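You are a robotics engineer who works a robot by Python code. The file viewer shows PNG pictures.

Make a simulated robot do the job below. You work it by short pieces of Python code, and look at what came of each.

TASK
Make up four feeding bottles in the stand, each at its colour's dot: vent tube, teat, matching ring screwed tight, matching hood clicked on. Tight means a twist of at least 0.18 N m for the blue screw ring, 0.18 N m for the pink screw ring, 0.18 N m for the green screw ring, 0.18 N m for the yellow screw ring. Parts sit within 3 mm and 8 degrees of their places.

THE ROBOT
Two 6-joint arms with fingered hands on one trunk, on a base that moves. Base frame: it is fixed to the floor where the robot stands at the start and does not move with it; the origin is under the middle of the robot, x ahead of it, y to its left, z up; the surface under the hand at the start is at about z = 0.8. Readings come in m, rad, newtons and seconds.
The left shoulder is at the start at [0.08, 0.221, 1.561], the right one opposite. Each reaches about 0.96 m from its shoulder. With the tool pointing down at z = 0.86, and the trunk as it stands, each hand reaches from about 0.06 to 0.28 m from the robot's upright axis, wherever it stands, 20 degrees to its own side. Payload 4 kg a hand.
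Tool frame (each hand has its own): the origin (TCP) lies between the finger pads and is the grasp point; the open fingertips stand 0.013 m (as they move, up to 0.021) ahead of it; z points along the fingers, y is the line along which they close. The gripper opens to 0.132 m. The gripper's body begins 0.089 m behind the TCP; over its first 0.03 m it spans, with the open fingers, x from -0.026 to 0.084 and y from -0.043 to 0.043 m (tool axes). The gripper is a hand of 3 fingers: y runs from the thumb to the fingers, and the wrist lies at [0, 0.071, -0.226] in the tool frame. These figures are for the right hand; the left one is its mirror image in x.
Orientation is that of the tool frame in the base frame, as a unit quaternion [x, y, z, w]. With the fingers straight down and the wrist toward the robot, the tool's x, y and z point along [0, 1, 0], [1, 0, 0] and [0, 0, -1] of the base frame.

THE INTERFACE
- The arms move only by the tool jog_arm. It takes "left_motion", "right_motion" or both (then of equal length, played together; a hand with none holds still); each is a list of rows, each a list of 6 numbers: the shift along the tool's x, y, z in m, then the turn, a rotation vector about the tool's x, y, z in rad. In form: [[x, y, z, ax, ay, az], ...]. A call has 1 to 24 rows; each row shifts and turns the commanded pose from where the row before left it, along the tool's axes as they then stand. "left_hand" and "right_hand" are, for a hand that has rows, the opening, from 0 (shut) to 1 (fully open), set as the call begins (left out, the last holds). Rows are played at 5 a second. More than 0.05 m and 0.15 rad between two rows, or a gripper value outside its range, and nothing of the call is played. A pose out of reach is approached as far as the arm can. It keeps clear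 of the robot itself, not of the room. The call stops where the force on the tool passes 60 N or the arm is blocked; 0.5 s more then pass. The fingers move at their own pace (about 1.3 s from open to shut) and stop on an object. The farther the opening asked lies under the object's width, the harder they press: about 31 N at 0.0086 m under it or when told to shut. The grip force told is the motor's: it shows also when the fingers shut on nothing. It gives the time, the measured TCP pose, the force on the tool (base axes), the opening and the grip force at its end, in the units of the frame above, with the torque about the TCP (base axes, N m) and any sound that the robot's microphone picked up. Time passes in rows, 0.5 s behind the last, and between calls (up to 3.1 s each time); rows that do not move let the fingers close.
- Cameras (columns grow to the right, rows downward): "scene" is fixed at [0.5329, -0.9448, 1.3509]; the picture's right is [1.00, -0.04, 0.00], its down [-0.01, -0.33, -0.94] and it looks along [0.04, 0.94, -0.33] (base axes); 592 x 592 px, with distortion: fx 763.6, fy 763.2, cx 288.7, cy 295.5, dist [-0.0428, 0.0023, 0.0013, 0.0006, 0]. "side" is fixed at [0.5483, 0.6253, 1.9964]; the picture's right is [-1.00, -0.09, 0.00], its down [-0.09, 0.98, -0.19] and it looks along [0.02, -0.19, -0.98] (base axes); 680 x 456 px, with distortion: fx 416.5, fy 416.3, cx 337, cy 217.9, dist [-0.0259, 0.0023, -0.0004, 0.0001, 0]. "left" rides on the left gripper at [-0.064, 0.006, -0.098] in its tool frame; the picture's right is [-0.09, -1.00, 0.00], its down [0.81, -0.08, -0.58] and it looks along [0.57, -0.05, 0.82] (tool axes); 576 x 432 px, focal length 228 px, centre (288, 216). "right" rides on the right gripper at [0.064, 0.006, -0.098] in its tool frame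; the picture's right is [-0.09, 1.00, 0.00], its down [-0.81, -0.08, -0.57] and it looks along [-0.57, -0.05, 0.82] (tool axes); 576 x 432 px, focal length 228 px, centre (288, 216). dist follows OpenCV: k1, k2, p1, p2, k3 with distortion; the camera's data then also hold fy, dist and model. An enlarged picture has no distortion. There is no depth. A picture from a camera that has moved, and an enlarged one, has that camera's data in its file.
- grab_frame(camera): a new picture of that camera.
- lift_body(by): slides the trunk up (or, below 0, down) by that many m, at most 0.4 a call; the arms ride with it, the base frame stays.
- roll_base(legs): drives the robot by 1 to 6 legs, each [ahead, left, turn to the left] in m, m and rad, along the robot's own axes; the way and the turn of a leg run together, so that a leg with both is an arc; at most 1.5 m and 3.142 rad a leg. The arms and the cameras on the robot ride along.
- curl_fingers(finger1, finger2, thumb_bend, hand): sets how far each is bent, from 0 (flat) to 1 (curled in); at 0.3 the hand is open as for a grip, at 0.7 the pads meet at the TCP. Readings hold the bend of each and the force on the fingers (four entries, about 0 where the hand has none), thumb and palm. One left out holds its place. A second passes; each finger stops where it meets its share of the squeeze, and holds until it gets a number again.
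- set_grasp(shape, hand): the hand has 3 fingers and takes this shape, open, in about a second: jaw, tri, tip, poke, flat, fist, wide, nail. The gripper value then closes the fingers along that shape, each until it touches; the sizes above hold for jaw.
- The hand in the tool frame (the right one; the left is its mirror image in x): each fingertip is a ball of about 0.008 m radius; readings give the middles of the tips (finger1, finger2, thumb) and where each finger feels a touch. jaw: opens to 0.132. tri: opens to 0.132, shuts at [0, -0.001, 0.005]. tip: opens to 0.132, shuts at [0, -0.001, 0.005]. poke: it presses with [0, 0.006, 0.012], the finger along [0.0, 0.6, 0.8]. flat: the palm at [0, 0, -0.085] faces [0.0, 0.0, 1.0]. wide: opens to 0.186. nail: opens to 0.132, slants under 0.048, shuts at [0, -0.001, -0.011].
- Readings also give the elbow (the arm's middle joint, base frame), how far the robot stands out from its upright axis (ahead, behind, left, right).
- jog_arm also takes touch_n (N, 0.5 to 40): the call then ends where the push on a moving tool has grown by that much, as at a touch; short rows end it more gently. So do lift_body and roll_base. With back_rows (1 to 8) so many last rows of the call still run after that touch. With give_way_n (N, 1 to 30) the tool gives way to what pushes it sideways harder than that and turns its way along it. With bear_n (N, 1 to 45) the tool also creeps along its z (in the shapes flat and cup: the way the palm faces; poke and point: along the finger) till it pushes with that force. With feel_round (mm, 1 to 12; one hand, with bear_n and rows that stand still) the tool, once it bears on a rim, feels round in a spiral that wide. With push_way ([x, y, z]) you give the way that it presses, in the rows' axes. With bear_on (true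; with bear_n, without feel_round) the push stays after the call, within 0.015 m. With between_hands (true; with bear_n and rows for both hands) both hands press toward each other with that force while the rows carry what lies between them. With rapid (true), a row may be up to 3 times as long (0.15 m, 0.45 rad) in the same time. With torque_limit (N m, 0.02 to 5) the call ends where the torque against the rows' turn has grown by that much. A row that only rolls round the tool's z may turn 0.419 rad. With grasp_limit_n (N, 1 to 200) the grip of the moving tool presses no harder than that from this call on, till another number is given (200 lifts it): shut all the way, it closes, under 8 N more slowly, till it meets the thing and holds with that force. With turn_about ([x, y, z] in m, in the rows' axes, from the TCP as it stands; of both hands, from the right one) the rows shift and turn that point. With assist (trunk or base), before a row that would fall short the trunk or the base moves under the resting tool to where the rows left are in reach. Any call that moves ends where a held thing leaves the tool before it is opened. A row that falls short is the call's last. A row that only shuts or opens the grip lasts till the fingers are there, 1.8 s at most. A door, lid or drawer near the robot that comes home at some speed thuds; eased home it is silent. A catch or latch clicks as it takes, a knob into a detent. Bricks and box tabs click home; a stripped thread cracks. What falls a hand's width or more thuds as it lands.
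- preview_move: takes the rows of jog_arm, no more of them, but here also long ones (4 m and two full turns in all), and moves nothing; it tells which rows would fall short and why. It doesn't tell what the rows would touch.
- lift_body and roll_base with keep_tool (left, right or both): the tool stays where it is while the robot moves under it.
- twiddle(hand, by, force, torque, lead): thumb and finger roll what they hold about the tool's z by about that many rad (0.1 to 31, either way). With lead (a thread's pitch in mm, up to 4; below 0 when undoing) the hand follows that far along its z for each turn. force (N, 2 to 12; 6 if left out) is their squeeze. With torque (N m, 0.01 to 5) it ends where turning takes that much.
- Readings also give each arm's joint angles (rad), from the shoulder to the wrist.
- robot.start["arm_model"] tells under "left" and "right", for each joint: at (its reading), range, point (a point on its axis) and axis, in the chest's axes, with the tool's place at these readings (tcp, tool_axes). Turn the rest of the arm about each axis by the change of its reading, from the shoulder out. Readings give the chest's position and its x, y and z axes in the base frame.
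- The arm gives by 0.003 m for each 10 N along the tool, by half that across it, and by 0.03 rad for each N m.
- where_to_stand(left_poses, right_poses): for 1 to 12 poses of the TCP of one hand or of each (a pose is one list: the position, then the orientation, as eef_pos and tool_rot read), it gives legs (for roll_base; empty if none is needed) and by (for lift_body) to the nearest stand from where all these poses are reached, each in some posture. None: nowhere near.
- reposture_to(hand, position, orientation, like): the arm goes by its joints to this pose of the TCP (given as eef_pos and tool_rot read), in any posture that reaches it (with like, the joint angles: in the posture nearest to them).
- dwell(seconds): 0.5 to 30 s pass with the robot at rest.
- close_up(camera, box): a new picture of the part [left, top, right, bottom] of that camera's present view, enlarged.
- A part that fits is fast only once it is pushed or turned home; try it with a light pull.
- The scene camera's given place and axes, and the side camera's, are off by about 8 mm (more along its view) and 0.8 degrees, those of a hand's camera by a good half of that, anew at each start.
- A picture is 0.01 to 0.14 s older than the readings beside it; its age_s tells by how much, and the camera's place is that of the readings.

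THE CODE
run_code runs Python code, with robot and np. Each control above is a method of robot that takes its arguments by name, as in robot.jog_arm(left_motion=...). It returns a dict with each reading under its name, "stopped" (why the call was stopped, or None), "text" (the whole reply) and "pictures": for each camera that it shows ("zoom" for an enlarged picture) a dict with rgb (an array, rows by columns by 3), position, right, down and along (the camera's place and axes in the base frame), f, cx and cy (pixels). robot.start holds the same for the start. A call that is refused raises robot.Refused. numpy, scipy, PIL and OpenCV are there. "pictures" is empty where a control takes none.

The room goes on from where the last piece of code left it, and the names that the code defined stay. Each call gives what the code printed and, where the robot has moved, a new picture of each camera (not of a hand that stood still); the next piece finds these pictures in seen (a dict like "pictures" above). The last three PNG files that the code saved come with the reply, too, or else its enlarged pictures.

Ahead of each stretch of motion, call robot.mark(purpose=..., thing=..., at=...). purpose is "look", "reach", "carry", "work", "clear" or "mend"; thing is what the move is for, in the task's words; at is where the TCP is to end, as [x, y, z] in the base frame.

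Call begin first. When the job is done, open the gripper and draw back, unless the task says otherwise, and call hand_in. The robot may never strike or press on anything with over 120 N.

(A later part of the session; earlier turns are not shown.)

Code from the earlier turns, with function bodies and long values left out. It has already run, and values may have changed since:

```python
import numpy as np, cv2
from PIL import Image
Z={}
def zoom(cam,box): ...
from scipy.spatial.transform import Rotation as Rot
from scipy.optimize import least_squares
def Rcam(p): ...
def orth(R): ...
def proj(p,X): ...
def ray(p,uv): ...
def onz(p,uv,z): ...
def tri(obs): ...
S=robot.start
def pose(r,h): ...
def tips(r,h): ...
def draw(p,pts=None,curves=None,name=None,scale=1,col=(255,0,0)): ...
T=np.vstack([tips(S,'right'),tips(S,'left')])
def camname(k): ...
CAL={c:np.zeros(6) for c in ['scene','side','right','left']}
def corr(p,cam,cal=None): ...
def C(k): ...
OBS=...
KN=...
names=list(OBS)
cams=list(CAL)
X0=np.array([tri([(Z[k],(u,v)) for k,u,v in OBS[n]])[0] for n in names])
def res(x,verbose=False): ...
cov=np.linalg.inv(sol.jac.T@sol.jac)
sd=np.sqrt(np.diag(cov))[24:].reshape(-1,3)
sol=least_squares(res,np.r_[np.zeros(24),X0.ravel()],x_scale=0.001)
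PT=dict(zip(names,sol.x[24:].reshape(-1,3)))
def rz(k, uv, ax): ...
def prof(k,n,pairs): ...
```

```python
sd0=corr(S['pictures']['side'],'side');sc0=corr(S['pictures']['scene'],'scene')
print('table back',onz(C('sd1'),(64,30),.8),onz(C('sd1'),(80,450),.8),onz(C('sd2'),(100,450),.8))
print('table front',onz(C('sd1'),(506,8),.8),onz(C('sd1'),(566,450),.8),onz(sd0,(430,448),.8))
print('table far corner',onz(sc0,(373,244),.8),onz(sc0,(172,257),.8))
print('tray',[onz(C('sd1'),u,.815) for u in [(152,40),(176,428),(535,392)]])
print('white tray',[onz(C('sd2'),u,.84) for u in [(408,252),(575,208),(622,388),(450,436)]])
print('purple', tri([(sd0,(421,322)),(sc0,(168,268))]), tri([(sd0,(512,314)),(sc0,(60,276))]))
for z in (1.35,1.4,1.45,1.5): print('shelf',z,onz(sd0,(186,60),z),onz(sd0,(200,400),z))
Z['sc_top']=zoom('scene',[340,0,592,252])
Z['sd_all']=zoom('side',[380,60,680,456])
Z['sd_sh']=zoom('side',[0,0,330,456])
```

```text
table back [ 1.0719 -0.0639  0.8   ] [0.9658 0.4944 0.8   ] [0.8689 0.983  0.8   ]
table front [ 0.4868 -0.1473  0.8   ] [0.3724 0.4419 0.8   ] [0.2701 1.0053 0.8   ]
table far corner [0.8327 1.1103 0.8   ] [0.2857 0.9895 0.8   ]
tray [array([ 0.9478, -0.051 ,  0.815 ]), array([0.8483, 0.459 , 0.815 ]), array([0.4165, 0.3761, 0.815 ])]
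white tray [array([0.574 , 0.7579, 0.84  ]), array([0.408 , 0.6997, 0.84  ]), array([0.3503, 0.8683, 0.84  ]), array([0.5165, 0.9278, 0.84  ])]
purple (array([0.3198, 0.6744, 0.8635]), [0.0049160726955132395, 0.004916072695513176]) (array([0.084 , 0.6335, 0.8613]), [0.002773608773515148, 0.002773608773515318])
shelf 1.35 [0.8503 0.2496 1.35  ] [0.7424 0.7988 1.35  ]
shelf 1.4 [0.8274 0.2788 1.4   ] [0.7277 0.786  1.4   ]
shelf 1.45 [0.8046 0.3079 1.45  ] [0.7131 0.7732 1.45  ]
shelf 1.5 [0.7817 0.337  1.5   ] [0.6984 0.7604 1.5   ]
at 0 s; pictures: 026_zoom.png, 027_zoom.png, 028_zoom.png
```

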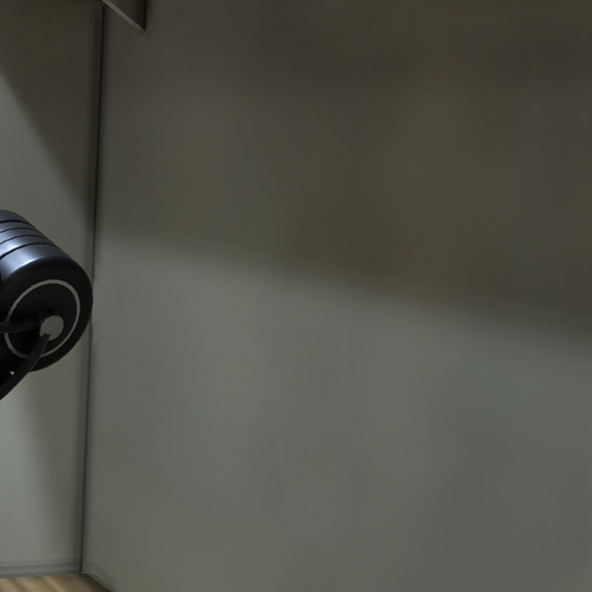

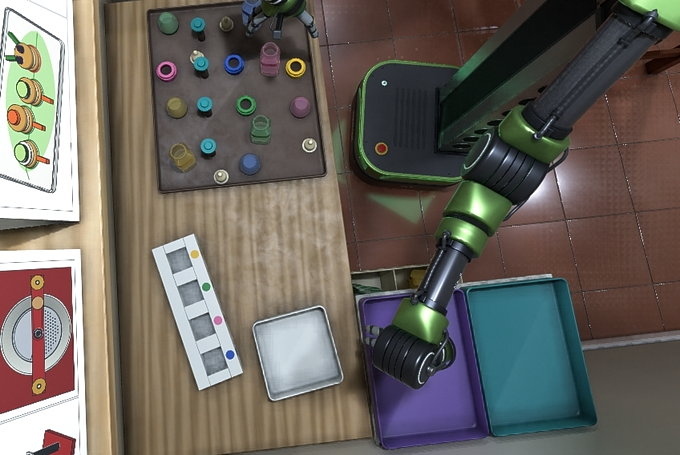

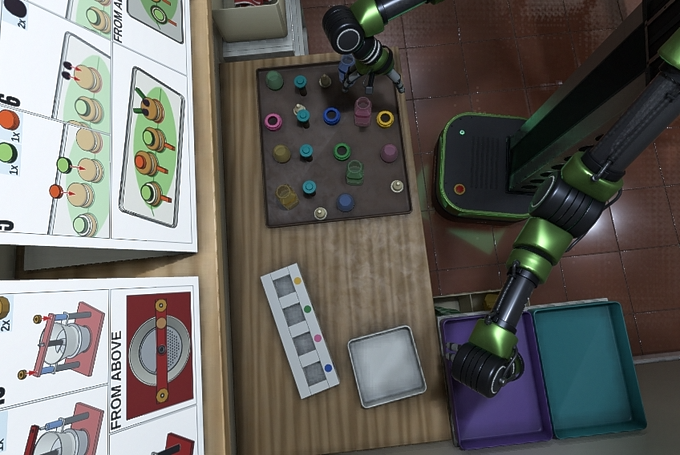

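```python
AM=S['arm_model'];IDX=[0,1,3,4,5,6]
def rodr(a,t):
    K=np.array([[0,-a[2],a[1]],[a[2],0,-a[0]],[-a[1],a[0],0]]);return np.eye(3)+np.sin(t)*K+(1-np.cos(t))*K@K
KM={}
for h in AM:
    m=AM[h];KM[h]=dict(at=np.array(m['at'])[IDX],rng=np.array(m['range'])[IDX],pt=np.array(m['point'])[IDX],ax=np.array([np.array(m['axis'][i])/np.linalg.norm(m['axis'][i]) for i in IDX]),tcp=np.array(m['tcp']),R=orth(np.array(m['tool_axes']).T))
def fk(h,q,full=False):
    m=KM[h];R=np.eye(3);t=np.zeros(3);ps=[];axs=[]
    for i in range(6):
        ps.append(R@m['pt'][i]+t);axs.append(R@m['ax'][i])
        Ri=rodr(m['ax'][i],q[i]-m['at'][i]);ti=m['pt'][i]-Ri@m['pt'][i]
        t=R@ti+t;R=R@Ri
    if full: return R@m['tcp']+t,R@m['R'],np.array(ps),np.array(axs)
    return R@m['tcp']+t,R@m['R']
def ik(h,p,R,q0,it=60):
    q=np.array(q0,float)
    for _ in range(it):
        pp,RR,ps,axs=fk(h,q,True)
        e=np.r_[p-pp,0.3*Rot.from_matrix(R@RR.T).as_rotvec()]
        if np.linalg.norm(e)<1e-5: break
        J=np.vstack([np.cross(axs,pp-ps).T,0.3*axs.T])
        dq=J.T@np.linalg.solve(J@J.T+1e-5*np.eye(6),e)
        n=np.abs(dq).max()
        q+=dq*min(1,0.3/n)
    return q,np.linalg.norm(e)
def margin(h,q):
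    r=KM[h]['rng'];return np.minimum(q-r[:,0],r[:,1]-q)
def Rdown(psi):
    # psi: heading of the tool's y axis
    y=np.array([np.cos(psi),np.sin(psi),0]);z=np.array([0,0,-1.]);return np.stack([np.cross(y,z),y,z],1)
def tochest(p,R,base):
    Rb=rodr([0,0,1],base[2]);return Rb.T@(np.array(p)-np.array([base[0],base[1],base[3]])),Rb.T@R
print(fk('left',KM['left']['at']))
HO={'Hg':onz(C('sd_a'),(126,121),.805),'Hy':onz(C('sd_b'),(197,96),.805),'Hb':onz(C('sd_b'),(524,349),.805),'Hp':onz(C('sd_c'),(396,224),.805)}
print(HO)
def yawscan(h,p,base):
    out=[]
    pc,_=tochest(p,np.eye(3),base)
    az=np.arctan2(pc[1]-(0.22 if h=='left' else -0.22),pc[0]-0.076)
    q0=np.array([az*(1 if h=='left' else -1),0.5,1.2,0,-1.5,0])
    q0,e=ik(h,*tochest(p,Rdown(az+base[2]),base),q0)
    res_={}
    for sgn in (1,-1):
        q=q0.copy()
        for d in range(0,181,10):
            psi=az+base[2]+sgn*np.radians(d)
            q,e=ik(h,*tochest(p,Rdown(psi),base),q)
            res_[sgn*d]=(margin(h,q).min() if e<1e-3 else -9,q.copy())
    return np.degrees(az+base[2]),res_
def show(h,p,base,nm=''):
    az,r=yawscan(h,p,base)
    print('%4s az %4.0f '%(nm,az)+''.join('#' if r[d][0]>0.25 else '+' if r[d][0]>0.05 else '.' if r[d][0]>-5 else ' ' for d in range(-180,181,10))+'|')
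u=(PT['Sdb']-PT['Sdy'])[:2];pitch=np.linalg.norm(u)/3;u/=np.linalg.norm(u);print('stand axis',np.degrees(np.arctan2(u[1],u[0])),pitch)
Py=(PT['Sy1']+PT['Sy3'])/2
PK={c:Py[:2]+i*pitch*u for i,c in enumerate('ygpb')};print(PK)
for base in [(0,0,0,1.35),(0,0,0,1.25),(0,0,0,1.15),(0.05,0.15,0.2,1.3)]:
  print(base)
  for n,p in [('Hg',HO['Hg']+[0,0,.02]),('Rp',PT['Rp']),('Bb',PT['Bb']),('T4',PT['T4']),('Ry',PT['Ry']),('Py',np.r_[PK['y'],.92]),('Pb',np.r_[PK['b'],.92]),('PyH',np.r_[PK['y'],1.03]),('PbH',np.r_[PK['b'],1.03])]:
    show('left',p,base,n)
```

```text
(array([ 0.2553,  0.7338, -0.5289]), array([[-0.0001,  1.    ,  0.0044],
       [ 1.    ,  0.0001,  0.0035],
       [ 0.0035,  0.0044, -1.    ]]))
{'Hg': array([ 0.8846, -0.0149,  0.805 ]), 'Hy': array([0.8297, 0.2255, 0.805 ]), 'Hb': array([0.6197, 0.3631, 0.805 ]), 'Hp': array([0.4995, 0.1964, 0.805 ])}
stand axis 116.16956245163459 0.08414693026002225
{'y': array([0.7679, 0.625 ]), 'g': array([0.7308, 0.7005]), 'p': array([0.6937, 0.776 ]), 'b': array([0.6566, 0.8516])}
(0, 0, 0, 1.35)
  Hg az  -16                                      |
  Rp az   -7                                      |
  Bb az  -25 ...............       ...+++######++.|
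  T4 az   11 .+######+...................++#####+.|
  Ry az  -17 .+######++.................++######+.|
  Py az   30                                      |
  Pb az   47                                      |
 PyH az   30                                      |
 PbH az   47                                      |
(0, 0, 0, 1.25)
  Hg az  -16                                      |
  Rp az   -7                                      |
  Bb az  -25 ..+####++...................++####+..|
  T4 az   11 ..+##++.......................++##+..|
  Ry az  -17 ..+###++.....................++###+..|
  Py az   30                                      |
  Pb az   47                                      |
 PyH az   30                                      |
 PbH az   47                                      |
(0, 0, 0, 1.15)
  Hg az  -16                                      |
  Rp az   -7                                      |
  Bb az  -25 ..+#++++.....................++++#+..|
  T4 az   11 ..+...............................+..|
  Ry az  -17 ..++++.........................++++..|
  Py az   30                                      |
  Pb az   47                                      |
 PyH az   30                                      |
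 PbH az   47                                      |
(0.05, 0.15, 0.2, 1.3)
  Hg az  -26                                      |
  Rp az  -18                                      |
  Bb az  -37 .+#######                   #######+.|
  T4 az  -12 ..+###++.....................++###+..|
  Ry az  -34 ..+#####++.................++#####++.|
  Py az   20 .......                       .......|
  Pb az   39 ......                         ......|
 PyH az   20 ........+                    #####+..|
 PbH az   39 .......                       .......|
at 0 s; pictures: none, as the robot has not moved
```

```python
def ikall(h,p,R,base,branch=-1):
    pc,Rc=tochest(p,R,base)
    m=KM[h]
    wl=m['R'].T@(m['pt'][4]-m['tcp'])
    w=pc+Rc@wl
    sh=m['pt'][1];d=w-sh
    if np.linalg.norm(d)>0.75: return None
    az=np.arctan2(d[1],d[0])*(1 if h=='left' else -1)
    best=None
    for q5 in (0,):
      for q7 in (-2,0,2):
        q,e=ik(h,pc,Rc,[az,0.6,1.0,q5,1.3*branch,q7],40)
        if e>1e-4: continue
        q=(q+np.pi)%(2*np.pi)-np.pi
        if q[2]<0: continue
        if np.sign(q[4])!=branch:
            q[3]+=np.pi;q[4]*=-1;q[5]+=np.pi;q,e=ik(h,pc,Rc,q);q=(q+np.pi)%(2*np.pi)-np.pi
        return q
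    return None
def show(h,p,base,nm='',branch=-1):
    s=''
    for d in range(-180,181,10):
        q=ikall(h,p,Rdown(np.radians(d)),base,branch)
        if q is None: s+=' ';continue
        mg=margin(h,q).min();s+='#' if mg>0.25 else '+' if mg>0.05 else '.'
    print('%4s |'%nm+s[:9]+'|'+s[9:18]+'|'+s[18:27]+'|'+s[27:]+'|')
KEY=[('Hg',HO['Hg']+[0,0,.02]),('HgH',HO['Hg']+[0,0,.12]),('Rp',PT['Rp']),('Bb',PT['Bb']),('BbH',PT['Bb']+[0,0,.1]),('V1',PT['V1']),('T4',PT['T4']),('Ry',PT['Ry']),('Py',np.r_[PK['y'],.92]),('Pb',np.r_[PK['b'],.92]),('PyH',np.r_[PK['y'],1.03]),('PbH',np.r_[PK['b'],1.03])]
for base in [(0,0,0,1.3),(0.08,0.12,0.2,1.4),(0.08,0.12,0.2,1.3),(0.1,0.12,0.,1.3)]:
  print(base)
  for n,p in KEY: show('left',p,base,n)
print('base front',[onz(C('sd_all'),u,.3) for u in [(358,75),(352,170),(400,62),(400,185)]])
print('cart',[onz(C('sd_all'),u,.8) for u in [(356,292),(552,275)]],[onz(C('sd_all'),u,.45) for u in [(356,272),(420,268)]])
```

```text
(0, 0, 0, 1.3)
  Hg |         |         |         |          |
 HgH |         |         |         |          |
  Rp |         |         |         |          |
  Bb |#####+++.|.........|......+++|#####+..+#|
 BbH |+##+++...|.........|........+|++##++..++|
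  V1 |+###     |         |         |   ###+..+|
  T4 |+..+###++|+........|.........|...++###++|
  Ry |+#####++.|.........|........+|+#####+..+|
  Py |         |         |         |          |
  Pb |         |         |         |          |
 PyH |         |         |         |          |
 PbH |         |         |         |          |
(0.08, 0.12, 0.2, 1.4)
  Hg |         |         |         |          |
 HgH |         |         |         |          |
  Rp |         |         |         |          |
  Bb |######   |         |      ###|####+..+##|
 BbH |#####++++|         |   +++###|####+..+##|
  V1 |         |         |         |          |
  T4 |+#######+|.........|........+|+######+.+|
  Ry |######++.|.........|....++###|#####..+##|
  Py |#+..#### |         |         |      ####|
  Pb |   +.+   |         |         |          |
 PyH |#+..+####|##       |         |    ######|
 PbH |###+..+##|#        |         |        ##|
(0.08, 0.12, 0.2, 1.3)
  Hg |         |         |         |          |
 HgH |         |         |         |          |
  Rp |         |         |         |          |
  Bb |#####++++|         |   +++###|####+..+##|
 BbH |###+++...|.        | .....++#|###++..+##|
  V1 |#        |         |         |    #+..##|
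  T4 |.+###++..|.........|.........|.++####+..|
  Ry |####++...|.........|......++#|####+..+##|
  Py |#+..+####|##       |         |    ######|
  Pb |###+..+##|#        |         |        ##|
 PyH |++..+####|###      |         |  +######+|
 PbH |###+..+##|###      |         |       ###|
(0.1, 0.12, 0.0, 1.3)
  Hg |         |         |         |          |
 HgH |         |         |         |          |
  Rp |###+     |         |         |   ###+..#|
  Bb |###+++...|.........|.....+++#|###+...+##|
 BbH |#+++.....|.........|.......++|+##+...+##|
  V1 |#######  |         |       ##|#####+..+#|
  T4 |.++++++..|.........|.........|.+++++++..|
  Ry |###++....|.........|......++#|####+..+##|
  Py |#+..+####|##+++..  |        .|.+++######|
  Pb |###+..+##|#####    |         |     +####|
 PyH |#+..++###|+++......|      ...|...+++####|
 PbH |###+..++#|####++   |         |    ++####|
base front [array([ 0.2649, -0.1428,  0.3   ]), array([0.2678, 0.2359, 0.3   ]), array([ 0.1046, -0.211 ,  0.3   ]), array([0.0878, 0.277 , 0.3   ])]
cart [array([0.324 , 0.6635, 0.8   ]), array([-0.1659,  0.5781,  0.8   ])] [array([0.2614, 0.6094, 0.45  ]), array([0.054 , 0.5782, 0.45  ])]
at 0 s; pictures: none, as the robot has not moved
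```

```python
def ang(ax,a,b):
    a=a-ax*(a@ax);b=b-ax*(b@ax);return np.arctan2(ax@np.cross(a,b),a@b)
wrap=lambda a:(a+np.pi)%(2*np.pi)-np.pi
Z0={}
for h in KM:
    q0=np.zeros(6);p,R,ps,axs=fk(h,q0,True);Z0[h]=(p,R,ps,axs);print(h,p,R,ps,axs,sep='\n')
rb,_=tri([(sd0,(440,189)),(corr(S['pictures']['right'],'right'),(162,77))]);print('red button',rb)
print('base outline',[onz(C('sd_all'),u,rb[2]-.02) for u in [(358,100),(353,150),(368,70),(360,178),(410,62),(410,186)]])
r0=corr(S['pictures']['right'],'right')
print([onz(r0,u,rb[2]-.02) for u in [(52,60),(100,42),(160,42),(214,165),(190,182),(130,184)]])
Z['sc_low']=zoom('scene',[100,292,400,592])
```

```text
left
[ 0.1691  0.2195 -0.9342]
[[ 0.0001  0.7646  0.6445]
 [ 1.     -0.0017  0.0019]
 [ 0.0025  0.6445 -0.7646]]
[[ 0.0757  0.2171  0.1044]
 [ 0.0759  0.2173  0.0008]
 [ 0.1148  0.2182 -0.3741]
 [ 0.0772  0.2184 -0.4836]
 [ 0.0777  0.219  -0.7161]
 [ 0.0779  0.2191 -0.7861]]
[[-0.0026 -0.0023  1.    ]
 [-0.0001 -1.     -0.0023]
 [-0.0001 -1.     -0.0023]
 [-0.0024 -0.0023  1.    ]
 [-0.0001 -1.     -0.0025]
 [-0.0023 -0.0025  1.    ]]
right
[ 0.1693 -0.2222 -0.9352]
[[ 0.      0.7643  0.6448]
 [ 1.     -0.0015  0.0017]
 [ 0.0022  0.6448 -0.7643]]
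[[ 0.0758 -0.2246  0.1034]
 [ 0.076  -0.2244 -0.0002]
 [ 0.1149 -0.2235 -0.3751]
 [ 0.0772 -0.2233 -0.4847]
 [ 0.0779 -0.2227 -0.7172]
 [ 0.0781 -0.2226 -0.7872]]
[[ 0.0026  0.0023 -1.    ]
 [ 0.     -1.     -0.0023]
 [ 0.     -1.     -0.0023]
 [ 0.0026  0.0023 -1.    ]
 [-0.     -1.     -0.0023]
 [ 0.0026  0.0023 -1.    ]]
red button [0.1524 0.131  0.2598]
base outline [array([ 0.2494, -0.0644,  0.2398]), array([0.2582, 0.1421, 0.2398]), array([ 0.2158, -0.195 ,  0.2398]), array([0.2255, 0.2507, 0.2398]), array([ 0.0487, -0.2442,  0.2398]), array([0.0332, 0.2651, 0.2398])]
[array([-0.1871,  0.2067,  0.2398]), array([-0.0091,  0.2363,  0.2398]), array([0.174 , 0.2197, 0.2398]), array([ 0.2293, -0.1825,  0.2398]), array([ 0.1068, -0.2481,  0.2398]), array([-0.1525, -0.2352,  0.2398])]
at 0 s; pictures: 029_zoom.png
```

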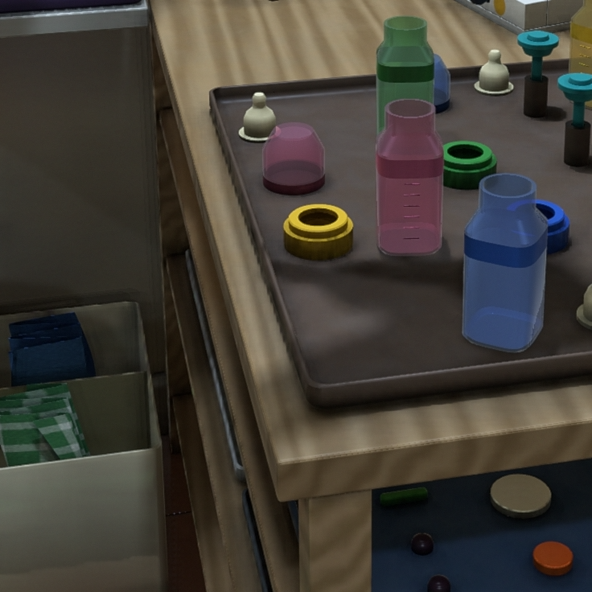

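```python
def aik(h,pc,Rc):
    # analytic, vectorised over poses; pc (N,3), Rc (N,3,3) in chest axes
    p0,R0,ps,axs=Z0[h];s=1 if h=='left' else -1
    w=pc+Rc@(R0.T@(ps[4]-p0));d=w-ps[1]
    az=np.arctan2(d[:,1],d[:,0]);r=np.hypot(d[:,0],d[:,1]);D=np.linalg.norm(d,axis=1)
    a=np.hypot(0.038,0.375);b=np.hypot(0.038,0.342);al=np.arctan2(0.038,0.375);be=np.arctan2(0.038,0.342)
    c=(D*D-a*a-b*b)/(2*a*b);ok=np.abs(c)<1;g=np.arccos(np.clip(c,-1,1))
    q4=g+al+be
    q2=np.arctan2(r,-d[:,2])-np.arctan2(b*np.sin(g),a+b*np.cos(g))-al
    Ra=(Rot.from_euler('z',az[:,None])*Rot.from_euler('y',-(q2+q4)[:,None])).as_matrix()
    M=Ra.transpose(0,2,1)@Rc@R0.T
    q6=-np.arccos(np.clip(M[:,2,2],-1,1));q5=np.arctan2(M[:,1,2],M[:,0,2]);q7=np.arctan2(M[:,2,1],-M[:,2,0])
    return np.stack([s*az,q2,q4,s*q5,q6,s*q7],1),ok
print(aik('left',KM['left']['tcp'][None],KM['left']['R'][None]),KM['left']['at'])
print(aik('right',KM['right']['tcp'][None],KM['right']['R'][None]),KM['right']['at'])
PSI=np.arange(0,360,5);RD=np.array([Rdown(np.radians(d)) for d in PSI])
def marg(h,p,base):
    Rb=rodr([0,0,1],base[2]);pc=Rb.T@(np.array(p)-np.array([base[0],base[1],base[3]]))
    q,ok=aik(h,np.tile(pc,(len(RD),1)),Rb.T@RD);r=KM[h]['rng'].copy();r[2,0]=0.4
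    m=np.minimum(q-r[:,0],r[:,1]-q).min(1);m[~ok]=-1;return m
ALL={n:PT[n] for n in PT if n[0] in 'VTRB'};ALL.update(HO)
def gz(n): return {'V':.882,'T':.823,'R':.82,'B':.912,'H':.83}[n[0]]
def score(base,verbose=False):
    out={}
    for n,p in ALL.items():
        m=np.minimum(marg('left',[p[0],p[1],gz(n)],base),marg('left',[p[0],p[1],gz(n)+(.09 if n[0] in 'BV' else .08)],base));out[n]=m
    for c in PK:
        out['P'+c]=np.minimum(marg('left',[*PK[c],.915],base),marg('left',[*PK[c],1.02],base))
    if verbose:
        for n,m in out.items(): print('%3s'%n,'|'.join(''.join('#' if v>.2 else '+' if v>.05 else '.' if v>-1 else ' ' for v in m[i:i+18]) for i in range(0,72,18)))
    return out
nT=np.array([0.9828,0.1848]);mT=np.array([-0.1848,0.9828])
def support(hd,n):
    cs=np.array([[.15,.15],[.15,-.15],[-.19,.15],[-.19,-.15]])@rodr([0,0,1],hd)[:2,:2].T
    return (cs@n).max()+.105
for hd in [0.186,0,-0.2,-0.4,-0.6]:
  for back in (0,.04):
    best=[]
    a=0.451-0.05-support(hd,nT)-back
    for l in np.arange(-0.1,0.55-0.05-support(hd,mT),0.03):
        xy=a*nT+l*mT
        for z in np.arange(1.2,1.46,0.025):
            o=score((xy[0],xy[1],hd,z));cnt={n:int((m>.12).sum()) for n,m in o.items()}
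            best.append((sum(min(v,4) for n,v in cnt.items() if n[0]!='P')+sum(min(v,30) for n,v in cnt.items() if n[0]=='P')/5,xy.round(3),round(z,3),[n for n,v in cnt.items() if v<3],[cnt['P'+c] for c in PK]))
    best.sort(key=lambda t:-t[0]);print(hd,back);[print('  ',b) for b in best[:3]]
```

```text
(array([[ 1.1209,  0.5511,  1.1183, -0.6651, -1.9315, -1.2768]]), array([ True])) [ 1.1217  0.5479  1.1184 -0.665  -1.9277 -1.2771]
(array([[-0.5091,  0.8247,  0.5946,  0.3558, -2.0243,  0.5635]]), array([ True])) [-0.5088  0.8219  0.5934  0.3553 -2.0204  0.5634]
0.186 0
   (94.6, array([0.123, 0.135]), np.float64(1.35), ['Rp', 'Hg'], [30, 31, 30, 23])
   (94.2, array([0.123, 0.135]), np.float64(1.325), ['Rp', 'Hg'], [28, 28, 30, 25])
   (94.2, array([0.118, 0.165]), np.float64(1.325), ['Rp', 'Hg'], [26, 27, 28, 30])
0.186 0.04
   (90.2, array([0.084, 0.128]), np.float64(1.3), ['Rp', 'Hg'], [26, 26, 23, 16])
   (87.4, array([0.084, 0.128]), np.float64(1.275), ['Rp', 'Bg', 'Hg'], [28, 26, 25, 18])
   (85.8, array([0.078, 0.157]), np.float64(1.25), ['V1', 'Rp', 'Bg', 'Hg'], [28, 28, 29, 24])
0 0
   (95.0, array([0.093, 0.16 ]), np.float64(1.375), ['Rp', 'Hg'], [30, 29, 32, 26])
   (94.8, array([0.093, 0.16 ]), np.float64(1.35), ['Rp', 'Hg'], [28, 27, 30, 29])
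   (94.2, array([0.098, 0.13 ]), np.float64(1.35), ['Rp', 'Hg'], [28, 30, 31, 23])
0 0.04
   (93.0, array([0.054, 0.153]), np.float64(1.3), ['Rp', 'Hg'], [30, 30, 28, 22])
   (90.2, array([0.059, 0.123]), np.float64(1.325), ['Rp', 'Hg'], [27, 26, 22, 16])
   (89.6, array([0.059, 0.123]), np.float64(1.3), ['Rp', 'Bg', 'Hg'], [29, 28, 24, 17])
-0.2 0
   (97.8, array([0.079, 0.127]), np.float64(1.35), ['Hg'], [28, 28, 32, 23])
   (96.4, array([0.084, 0.097]), np.float64(1.35), ['Hg'], [28, 30, 27, 17])
   (95.8, array([0.084, 0.097]), np.float64(1.375), ['Hg'], [31, 30, 25, 14])
-0.2 0.04
   (94.8, array([0.028, 0.178]), np.float64(1.325), ['Rp', 'Hg'], [29, 29, 31, 26])
   (94.0, array([0.034, 0.149]), np.float64(1.325), ['Rp', 'Hg'], [30, 31, 28, 22])
   (92.4, array([0.034, 0.149]), np.float64(1.35), ['Rp', 'Hg'], [30, 29, 25, 18])
-0.4 0
   (98.4, array([0.061, 0.154]), np.float64(1.4), ['Hg'], [30, 31, 30, 22])
   (98.2, array([0.061, 0.154]), np.float64(1.375), ['Hg'], [28, 29, 32, 24])
   (97.0, array([0.066, 0.124]), np.float64(1.375), ['Hg'], [29, 30, 28, 18])
-0.4 0.04
   (94.6, array([0.021, 0.146]), np.float64(1.325), ['Bg', 'Hg'], [28, 29, 28, 18])
   (93.0, array([0.027, 0.117]), np.float64(1.35), ['Hg'], [30, 26, 20, 9])
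   (92.2, array([0.021, 0.146]), np.float64(1.35), ['Rp', 'Hg'], [30, 31, 25, 16])
-0.6 0
   (98.6, array([0.062, 0.124]), np.float64(1.375), [], [28, 30, 26, 14])
   (97.2, array([0.057, 0.153]), np.float64(1.375), ['Hg'], [28, 28, 32, 20])
   (97.0, array([0.057, 0.153]), np.float64(1.4), ['Hg'], [29, 32, 28, 18])
-0.6 0.04
   (95.0, array([0.017, 0.146]), np.float64(1.35), ['Hg'], [29, 31, 24, 12])
   (93.8, array([0.017, 0.146]), np.float64(1.375), ['Hg'], [32, 28, 22, 9])
   (92.2, array([0.028, 0.087]), np.float64(1.35), ['Pb'], [27, 22, 12, 0])
at 0 s; pictures: none, as the robot has not moved
```

```python
for base in [(0.07,0.145,-0.55,1.35),(0.075,0.15,-0.7,1.375)]:
    print(base,'gap table %.3f cart %.3f'%(0.451-np.array(base[:2])@nT-support(base[2],nT),0.55-np.array(base[:2])@mT-support(base[2],mT)))
    score(base,True)
print(robot.where_to_stand(left_poses=[[*HO['Hg'][:2],.83,*Rot.from_matrix(Rdown(np.radians(175))).as_quat()],[*PK['b'],1.0,*Rot.from_matrix(Rdown(np.radians(255))).as_quat()],[.4675,.297,.82,*Rot.from_matrix(Rdown(np.radians(210))).as_quat()]])['text'])
```

```text
(0.07, 0.145, -0.55, 1.35) gap table 0.039 cart 0.077
 V1 .............+++##|#########++....++#|##########+++.....|..................
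 V2 .................+|+++########++....+|+########++++.....|..................
 V3 ..................|...+++#######++...|..++######++++....|..................
 V4 ..................|......+++######++.|....++######++++..|..................
 T1 ..........+++#####|########++....+###|##########+++.....|..................
 T2 ............+++###|###########+....++|#############+++..|............     .
 T3 ..................|.....+++#########+|+....++##########+|++................
 T4 ..................|.....++...........|.............++...|..................
 Rp               .++#|############++...+|+#############++. |                  
 Rb ..............++++|##########+.....+#|##########+++.....|..................
 Ry ..............+++#|#######++....++###|#####+++..........|..................
 Rg ..................|+++#########++....|++#########+++....|..................
 Bb ..............++++|######++.....++###|##++++............|..................
 Bp ..................|..++++++++.....+++|++++..............|............ .....
 Bg    ...............|.........++++++...|...++++++.........|................  
 By ..................|.....++++#######++|.....++######++++.|..................
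 Hg                   |    ..++##++...+##|#++.              |                  
 Hy ...............+++|+#############+...|.++#############++|+.................
 Hb ..................|......+++########+|+....++#######++++|..................
 Hp ..................|+++++++++++.......|++++++++++........|..................
 Py ..................|........++++######|###++....++#######|##++++............
 Pg .               ..|.........+++######|####++.....++#####|#####+++..........
 Pp                   |     ...++++######|######++....++####|########+++....   
 Pb                   |             ++###|#######++....++###|########+.        
(0.075, 0.15, -0.7, 1.375) gap table 0.034 cart 0.069
 V1 .............++++#|#########++....++#|##########+++.....|..................
 V2 .................+|+++########++.....|+#########+++.....|..................
 V3 ..................|...+++#######++...|..++#######++++...|..................
 V4 ..................|......+++#######++|.....++######++++.|..................
 T1 ..........+++#####|########++....+###|##########+++.....|..................
 T2 ............++++##|###########+....++|#############+++..|..................
 T3 ..................|.....+++##########|++....++##########|+++...............
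 T4 ..................|.....+++++........|............+++++.|..................
 Rp            .++####|############++....|+################+|+.                
 Rb ..............+++#|##########++....++|##########+++.....|..................
 Ry .............+++##|########+....++###|######+++.........|..................
 Rg ..................|+++##########++...|.+##########+++...|..................
 Bb ..............++++|######++.....++###|###++++...........|..................
 Bp ..................|.+++++++++.....+++|++++++............|..................
 Bg    ...............|........++++++++..|...++++++++.......|................. 
 By ..................|......+++#######++|.....++#######++++|..................
 Hg                   | .+#######++...++#|######+.          |                  
 Hy ................++|+#############++..|..+#############++|+.................
 Hb ..................|......+++#########|++....+#########++|+.................
 Hp ..................|++++++++++++......|++++++++++++......|..................
 Py ..................|........++++######|###++.....++######|####+++...........
 Pg                   |.........+++######|#####++....++#####|######++++........
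 Pp                   |        .+++++++++|+######+.....+####|#########++++.    
 Pb                   |               .++|++++++++++....++##|######++          
legs: None
by: None
at 0 s; pictures: scene, side
```

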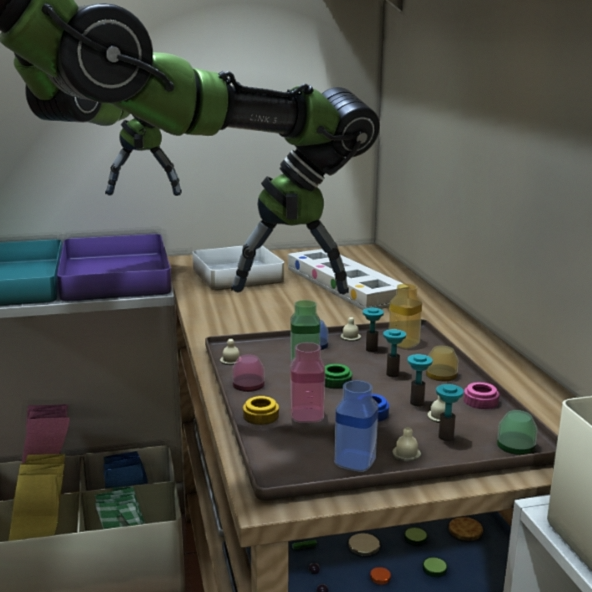

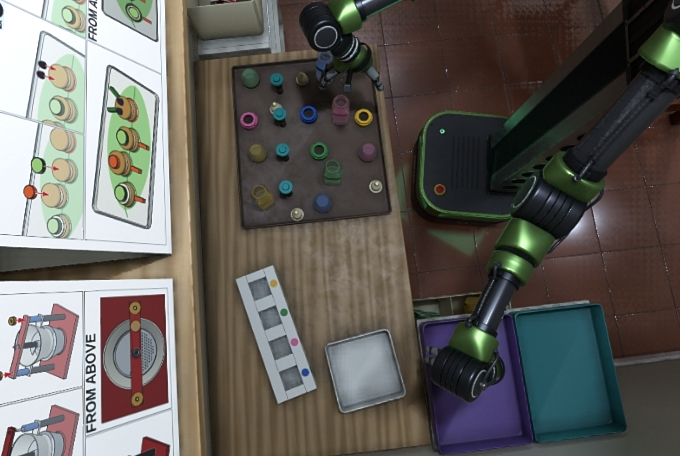

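```python
from scipy.ndimage import map_coordinates, gaussian_filter
def circ(c,r,z,n=72,a0=0,a1=2*np.pi):
    a=np.linspace(a0,a1,n,endpoint=False);return np.stack([c[0]+r*np.cos(a),c[1]+r*np.sin(a),np.full(n,z)],1)
def rsq(c,yaw,hw,rc,z,n=24):
    out=[]
    for k in range(4):
        L=hw-rc
        side=np.stack([np.full(n//2,hw),np.linspace(-L,L,n//2,endpoint=False)],1)
        a=np.linspace(0,np.pi/2,n//2,endpoint=False);cor=np.stack([L+rc*np.cos(a),L+rc*np.sin(a)],1)
        out.append(np.vstack([side,cor])@rodr([0,0,1],yaw+k*np.pi/2)[:2,:2].T)
    o=np.vstack(out)+np.array(c[:2]);return np.c_[o,np.full(len(o),z)]
def facing(cur,cam,lim=0.15):
    t=np.gradient(cur,axis=0);n=np.stack([t[:,1],-t[:,0]],1);n/=np.linalg.norm(n,axis=1)[:,None]
    v=np.array(cam[:2])-cur[:,:2];v/=np.linalg.norm(v,axis=1)[:,None];return (n*v).sum(1)>lim
def smooth(p):
    if '_sm' not in p: p['_sm']=np.stack([gaussian_filter(np.sqrt(p['rgb'][...,i].astype(float)*255),0.9) for i in range(3)],2)
    return p['_sm']
def edge_search(p,cur,mask,w):
    uv=proj(p,cur);t=np.gradient(uv,axis=0);n=np.stack([t[:,1],-t[:,0]],1);n/=np.linalg.norm(n,axis=1)[:,None]+1e-9
    s=np.arange(-w-1,w+1.01,0.25);Q=uv[:,None]+s[None,:,None]*n[:,None]
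    im=smooth(p);H,W=im.shape[:2]
    v=np.stack([map_coordinates(im[...,i],[Q[...,1],Q[...,0]],order=1,mode='nearest') for i in range(3)],2)
    g=np.linalg.norm(v[:,8:]-v[:,:-8],axis=2);ss=s[4:-4]
    j=(g*np.exp(-0.5*(ss/(1.2*w))**2)).argmax(1);gm=g[np.arange(len(j)),j]
    ok=mask&(gm>5)&(j>0)&(j<len(ss)-1)&(uv[:,0]>2)&(uv[:,0]<W-3)&(uv[:,1]>2)&(uv[:,1]<H-3)
    return uv+ss[j][:,None]*n,n,ok
def efit(model,x0,pics,ws=(6,4,2.5,2),prior=None,xs=0.001):
    # model(x,pic)-> list of (curve, mask)
    x=np.array(x0,float)
    for w in ws:
        M=[[edge_search(p,c,m,w) for c,m in model(x,p)] for p in pics]
        def rs(y):
            out=[]
            for p,Mp in zip(pics,M):
                for (c,_),(m,n,ok) in zip(model(y,p),Mp): out.append(((proj(p,c)-m)*n).sum(1)[ok])
            if prior is not None: out.append(prior(y))
            return np.concatenate(out)
        s=least_squares(rs,x,loss='cauchy',f_scale=0.7,x_scale=xs);x=s.x
    return x,(len(s.fun),round(float(np.median(np.abs(s.fun))),2))
def overlay(p,model,x,name=None,scale=1,col=(255,0,0)):
    return draw(p,curves=[c[m] for c,m in model(x,p) if m.any()],name=name,scale=scale,col=col)
def aim(cam,X,rad,p=None):
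    p=p or corr(seen[cam] if 'seen' in globals() and cam in seen else S['pictures'][cam],cam)
    u=proj(p,X)[0];H,W=p['rgb'].shape[:2];d=(np.array(X)-p['position'])@p['along'];r=max(p['f']*rad/d,H/12)
    rw=min(r*W/H,W/2);r=min(r,H/2);cx=np.clip(u[0],rw,W-rw);cy=np.clip(u[1],r,H-r)
    z=zoom(cam,[round(cx-rw),round(cy-r),round(cx+rw),round(cy+r)]);z['cam']=cam;return z
def cc(z): return corr(z,z['cam'])
def mbottle(x,p):
    c=x[:2];A=np.ones(72,bool);out=[(circ(c,.019,.9172),A),(circ(c,.016,.9172),A)]
    for z in (x[5],x[6]):
        cur=rsq(c,x[2],x[3],x[4],z);out.append((cur,facing(cur,p['position'],0.1)))
    return out
BY0={'Bb':-20,'Bp':0,'Bg':8,'By':-25}
BF={};ims=[]
for n in BY0:
    ps=[cc(aim(c,PT[n]-[0,0,.05],.06)) for c in ('scene','side')]
    best=[]
    for y0 in (-12,0,12):
        x,st=efit(mbottle,[*PT[n][:2],np.radians(BY0[n]+y0),.0255,.011,.8847,.8694],ps,prior=lambda y:(y[3:]-[.0255,.011,.8847,.8694])/[.0005,.002,.001,.001])
        best.append((st[1]/st[0]**2,x,st));print(n,x,np.degrees(x[2]).round(1),st)
    x=min(best,key=lambda t:t[0])[1];BF[n]=x
    ims.append(np.hstack([overlay(ps[0],mbottle,x)[:,130:460],cv2.resize(overlay(ps[1],mbottle,x)[:,190:490],(390,592))]))
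Image.fromarray(np.vstack([np.hstack(ims[:2]),np.hstack(ims[2:])])).save('b.png')
```

```text
Bb [ 0.6481 -0.0472 -0.464   0.0253  0.0141  0.8861  0.8712] -26.6 (432, 0.49)
Bb [ 0.6481 -0.0472 -0.4626  0.0253  0.014   0.8861  0.8712] -26.5 (430, 0.49)
Bb [ 0.6482 -0.0472 -0.1656  0.0254  0.0071  0.8851  0.8702] -9.5 (331, 0.55)
Bp [0.5906 0.0875 0.0203 0.025  0.0135 0.8861 0.871 ] 1.2 (422, 0.49)
Bp [0.5906 0.0876 0.0145 0.0245 0.002  0.8854 0.8708] 0.8 (374, 0.53)
Bp [0.5906 0.0875 0.0215 0.0249 0.0135 0.8861 0.871 ] 1.2 (421, 0.47)
Bg [0.5975 0.2804 0.009  0.0247 0.0132 0.8859 0.871 ] 0.5 (423, 0.27)
Bg [0.5975 0.2804 0.0146 0.0247 0.0069 0.886  0.8711] 0.8 (378, 0.48)
Bg [0.5975 0.2804 0.2671 0.0271 0.018  0.8861 0.8713] 15.3 (376, 0.49)
By [ 0.7883  0.3695 -0.812   0.025   0.0141  0.8861  0.8712] -46.5 (435, 0.27)
By [ 0.7883  0.3696 -0.7174  0.0254  0.0071  0.8861  0.8711] -41.1 (376, 0.5)
By [ 0.7882  0.3696 -0.2259  0.0256  0.0051  0.8851  0.8699] -12.9 (334, 0.49)
at 0 s; pictures: b.png
```

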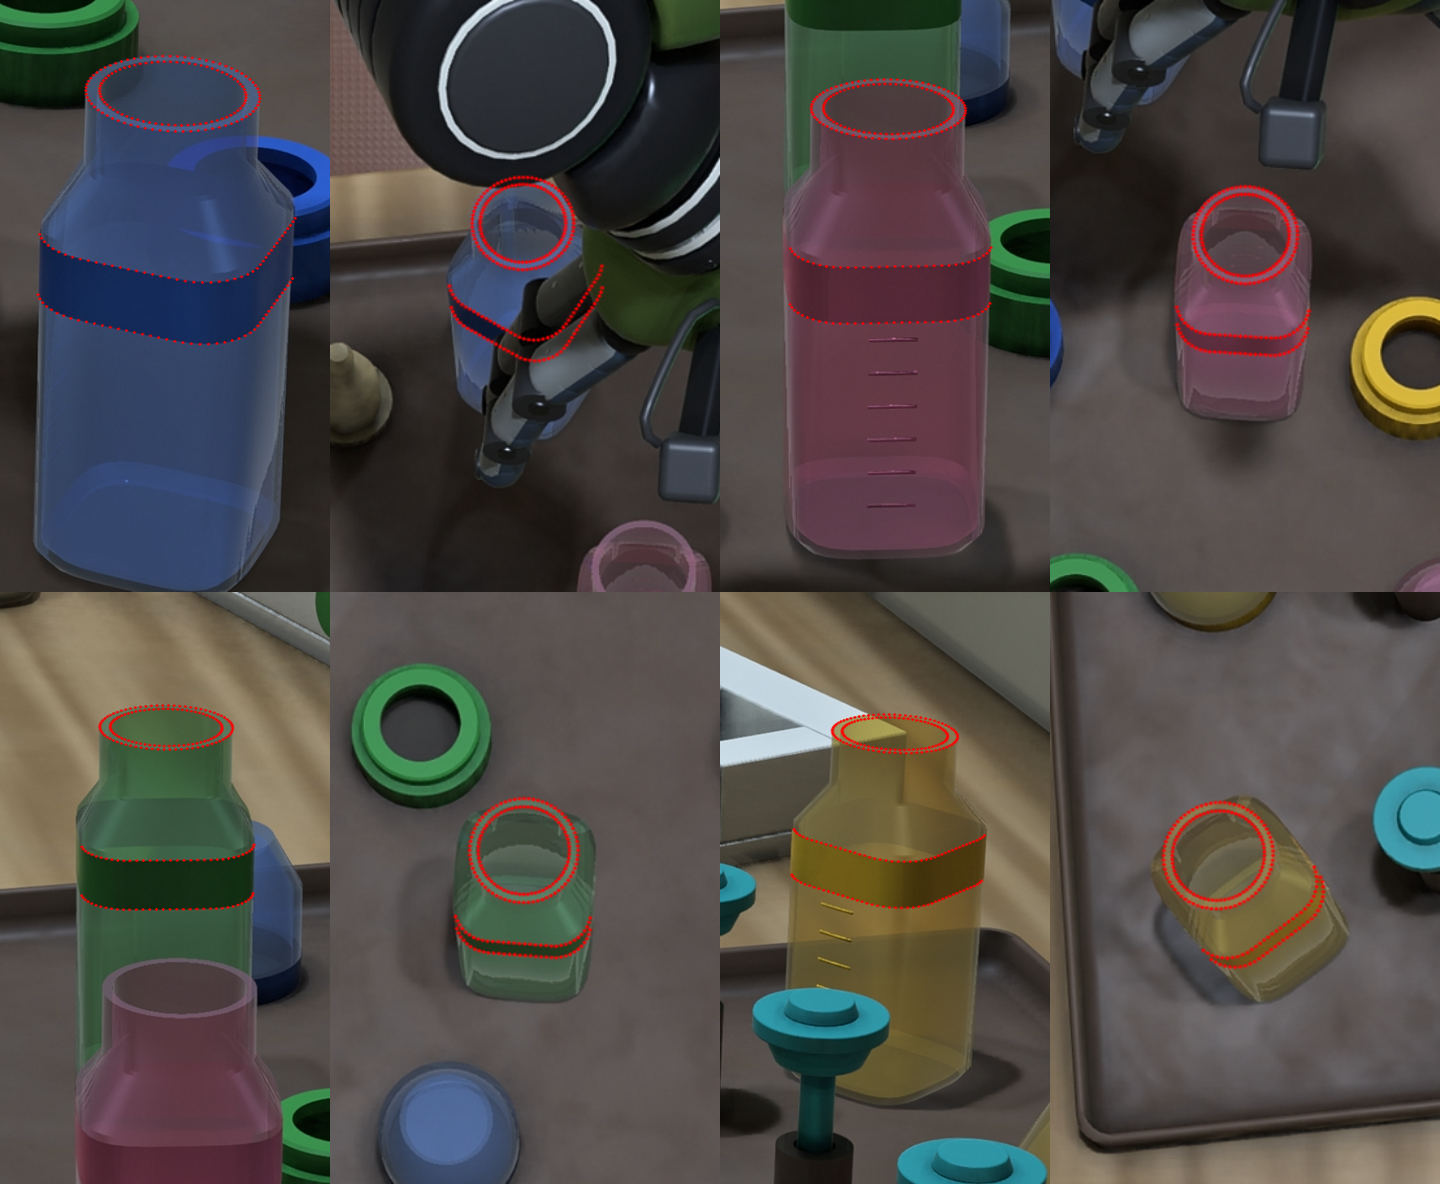

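```python
def seg(a,b,n=14,m=0.1):
    t=np.linspace(m,1-m,n)[:,None];return np.array(a)*(1-t)+np.array(b)*t
def stand_xy(x,a,b,z=None):
    u=np.array([np.cos(x[2]),np.sin(x[2])]);v=np.array([u[1],-u[0]])  # u: yellow->blue, v: toward wall
    q=np.array(x[:2])+a*u+b*v;return np.array([q[0],q[1],x[3] if z is None else z])
def mstand(x,p):
    # x: cx,cy,yaw,ztop,pitch,hw,halfL,halfW,dot offset
    out=[];hw=x[5]
    def sq(a0,ha,hb,n):
        cs=[stand_xy(x,a0+sa*ha,sb*hb) for sa,sb in [(-1,-1),(-1,1),(1,1),(1,-1)]]
        for i in range(4): out.append((seg(cs[i],cs[(i+1)%4],n),np.ones(n,bool)))
    for i in range(4):
        sq((i-1.5)*x[4],hw,hw,14)
        out.append((circ(stand_xy(x,(i-1.5)*x[4],-x[8]),.0105,x[3],24),np.ones(24,bool)))
    sq(0,x[6],x[7],40)
    return out
c0=(PK['y']+PK['b'])/2
SP=[C('sd_s1'),C('sd_s2'),C('sc_s1'),C('l_a')]
ST,st=efit(mstand,[*c0,np.radians(116.17),.84,.0841,.026,.175,.054,.04],SP)
print(ST,np.degrees(ST[2]),st)
Image.fromarray(np.vstack([np.hstack([overlay(SP[0],mstand,ST),overlay(SP[1],mstand,ST)]),np.hstack([cv2.resize(overlay(SP[2],mstand,ST),(680,680)),cv2.resize(overlay(SP[3],mstand,ST),(680,680))])])).save('s.png')
def pocket(c,x=None): 
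    x=ST if x is None else x
    return stand_xy(x,('ygpb'.index(c)-1.5)*x[4],0)
print([pocket(c) for c in 'ygpb'])
LAST=S
def upd(r):
    global LAST
    if 'left_eef_pos' in r: LAST=r
    return r
def psi_of(R): return np.degrees(np.arctan2(R[1,1],R[0,1]))%360
def rep(r=None,h='left'):
    r=r or LAST;p,R=pose(r,h)
    print('t %.1f stop %s | p'%(r['time_s'],r['stopped']),p,'psi %.1f'%psi_of(R),'z',R[:,2],'| F',r[h+'_wrist_force'],'T',r[h+'_wrist_torque'],'| w',r[h+'_grip_width'],'g',r[h+'_grip_force'],'| q',r[h+'_joint angles'])
    for l in r['text'].split('\n'):
        if not l.startswith(('left_','right_','time_s','trunk','robot x','stands','chest')): print('   >',l)
def chest(r=None):
    r=r or LAST;return np.array(r['chest position'],float),orth(np.array(r['chest axes'],float).T)
def qs(h,P,Rs,ch=None):
    c,A=ch or chest();q,ok=aik(h,(np.array(P)-c)@A,A.T@np.array(Rs));r=KM[h]['rng'].copy();r[2,0]=0.25
    m=np.minimum(q-r[:,0],r[:,1]-q);m[~ok]=-1;return q,m
def torows(p0,R0,P,Rs):
    rows=[]
    for p,R in zip(P,Rs):
        rows.append([float(v) for v in np.r_[R0.T@(p-p0),Rot.from_matrix(R0.T@R).as_rotvec()]]);p0,R0=p,R
    return rows
def resample(P,Rs,vmax=.046,wmax=.135,n=None,ease=True):
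    P=np.array(P);RR=Rot.from_matrix(np.array(Rs))
    d=np.maximum(np.linalg.norm(np.diff(P,axis=0),axis=1)/vmax,(RR[:-1].inv()*RR[1:]).magnitude()/wmax)+1e-9
    s=np.r_[0,np.cumsum(d)];L=s[-1]
    def prof(n):
        k=np.arange(n);return np.minimum(1,np.minimum((k+1)/2.2,(n-k)/2.8)) if ease else np.ones(n)
    if n is None:
        n=1
        while prof(n).sum()<L: n+=1
    w=prof(n);t=np.minimum(np.cumsum(w)/w.sum()*L,L)
    from scipy.spatial.transform import Slerp
    return np.stack([np.interp(t,s,P[:,i]) for i in range(3)],1),Slerp(s,RR)(t).as_matrix()
def jointpath(h,q0,q1,ch=None,n=60):
    c,A=ch or chest();P=[];Rs=[]
    for t in np.linspace(0,1,n):
        p,R=fk(h,np.array(q0)*(1-t)+np.array(q1)*t);P.append(c+A@p);Rs.append(A@R)
    return np.array(P),np.array(Rs)
def qnow(h): return np.array(LAST[h+'_joint angles'])[IDX]
qp=[0.1,-0.15,1.55,0,-1.35,0]
P,Rs=jointpath('right',qnow('right'),qp);print(P[::8],P[-1],Rs[-1]);print(len(resample(P,Rs)[0]))
```

```text
[0.7129 0.7382 2.0266 0.8403 0.0841 0.0262 0.1748 0.0549 0.0403] 116.11597880320927 (975, 0.26)
[array([0.7684, 0.625 , 0.8403]), array([0.7314, 0.7004, 0.8403]), array([0.6944, 0.7759, 0.8403]), array([0.6574, 0.8514, 0.8403])]
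[[ 0.5606  0.0882  1.0185]
 [ 0.5777  0.0392  0.9745]
 [ 0.5861 -0.0126  0.9376]
 [ 0.5855 -0.0653  0.9084]
 [ 0.5761 -0.1168  0.8871]
 [ 0.5586 -0.1656  0.8741]
 [ 0.5339 -0.2101  0.8695]
 [ 0.5035 -0.249   0.8732]] [ 0.4909 -0.2619  0.8767] [[ 0.0998  0.7293  0.6769]
 [ 0.995  -0.0732 -0.0679]
 [-0.      0.6803 -0.7329]]
11
at 0 s; pictures: s.png
```

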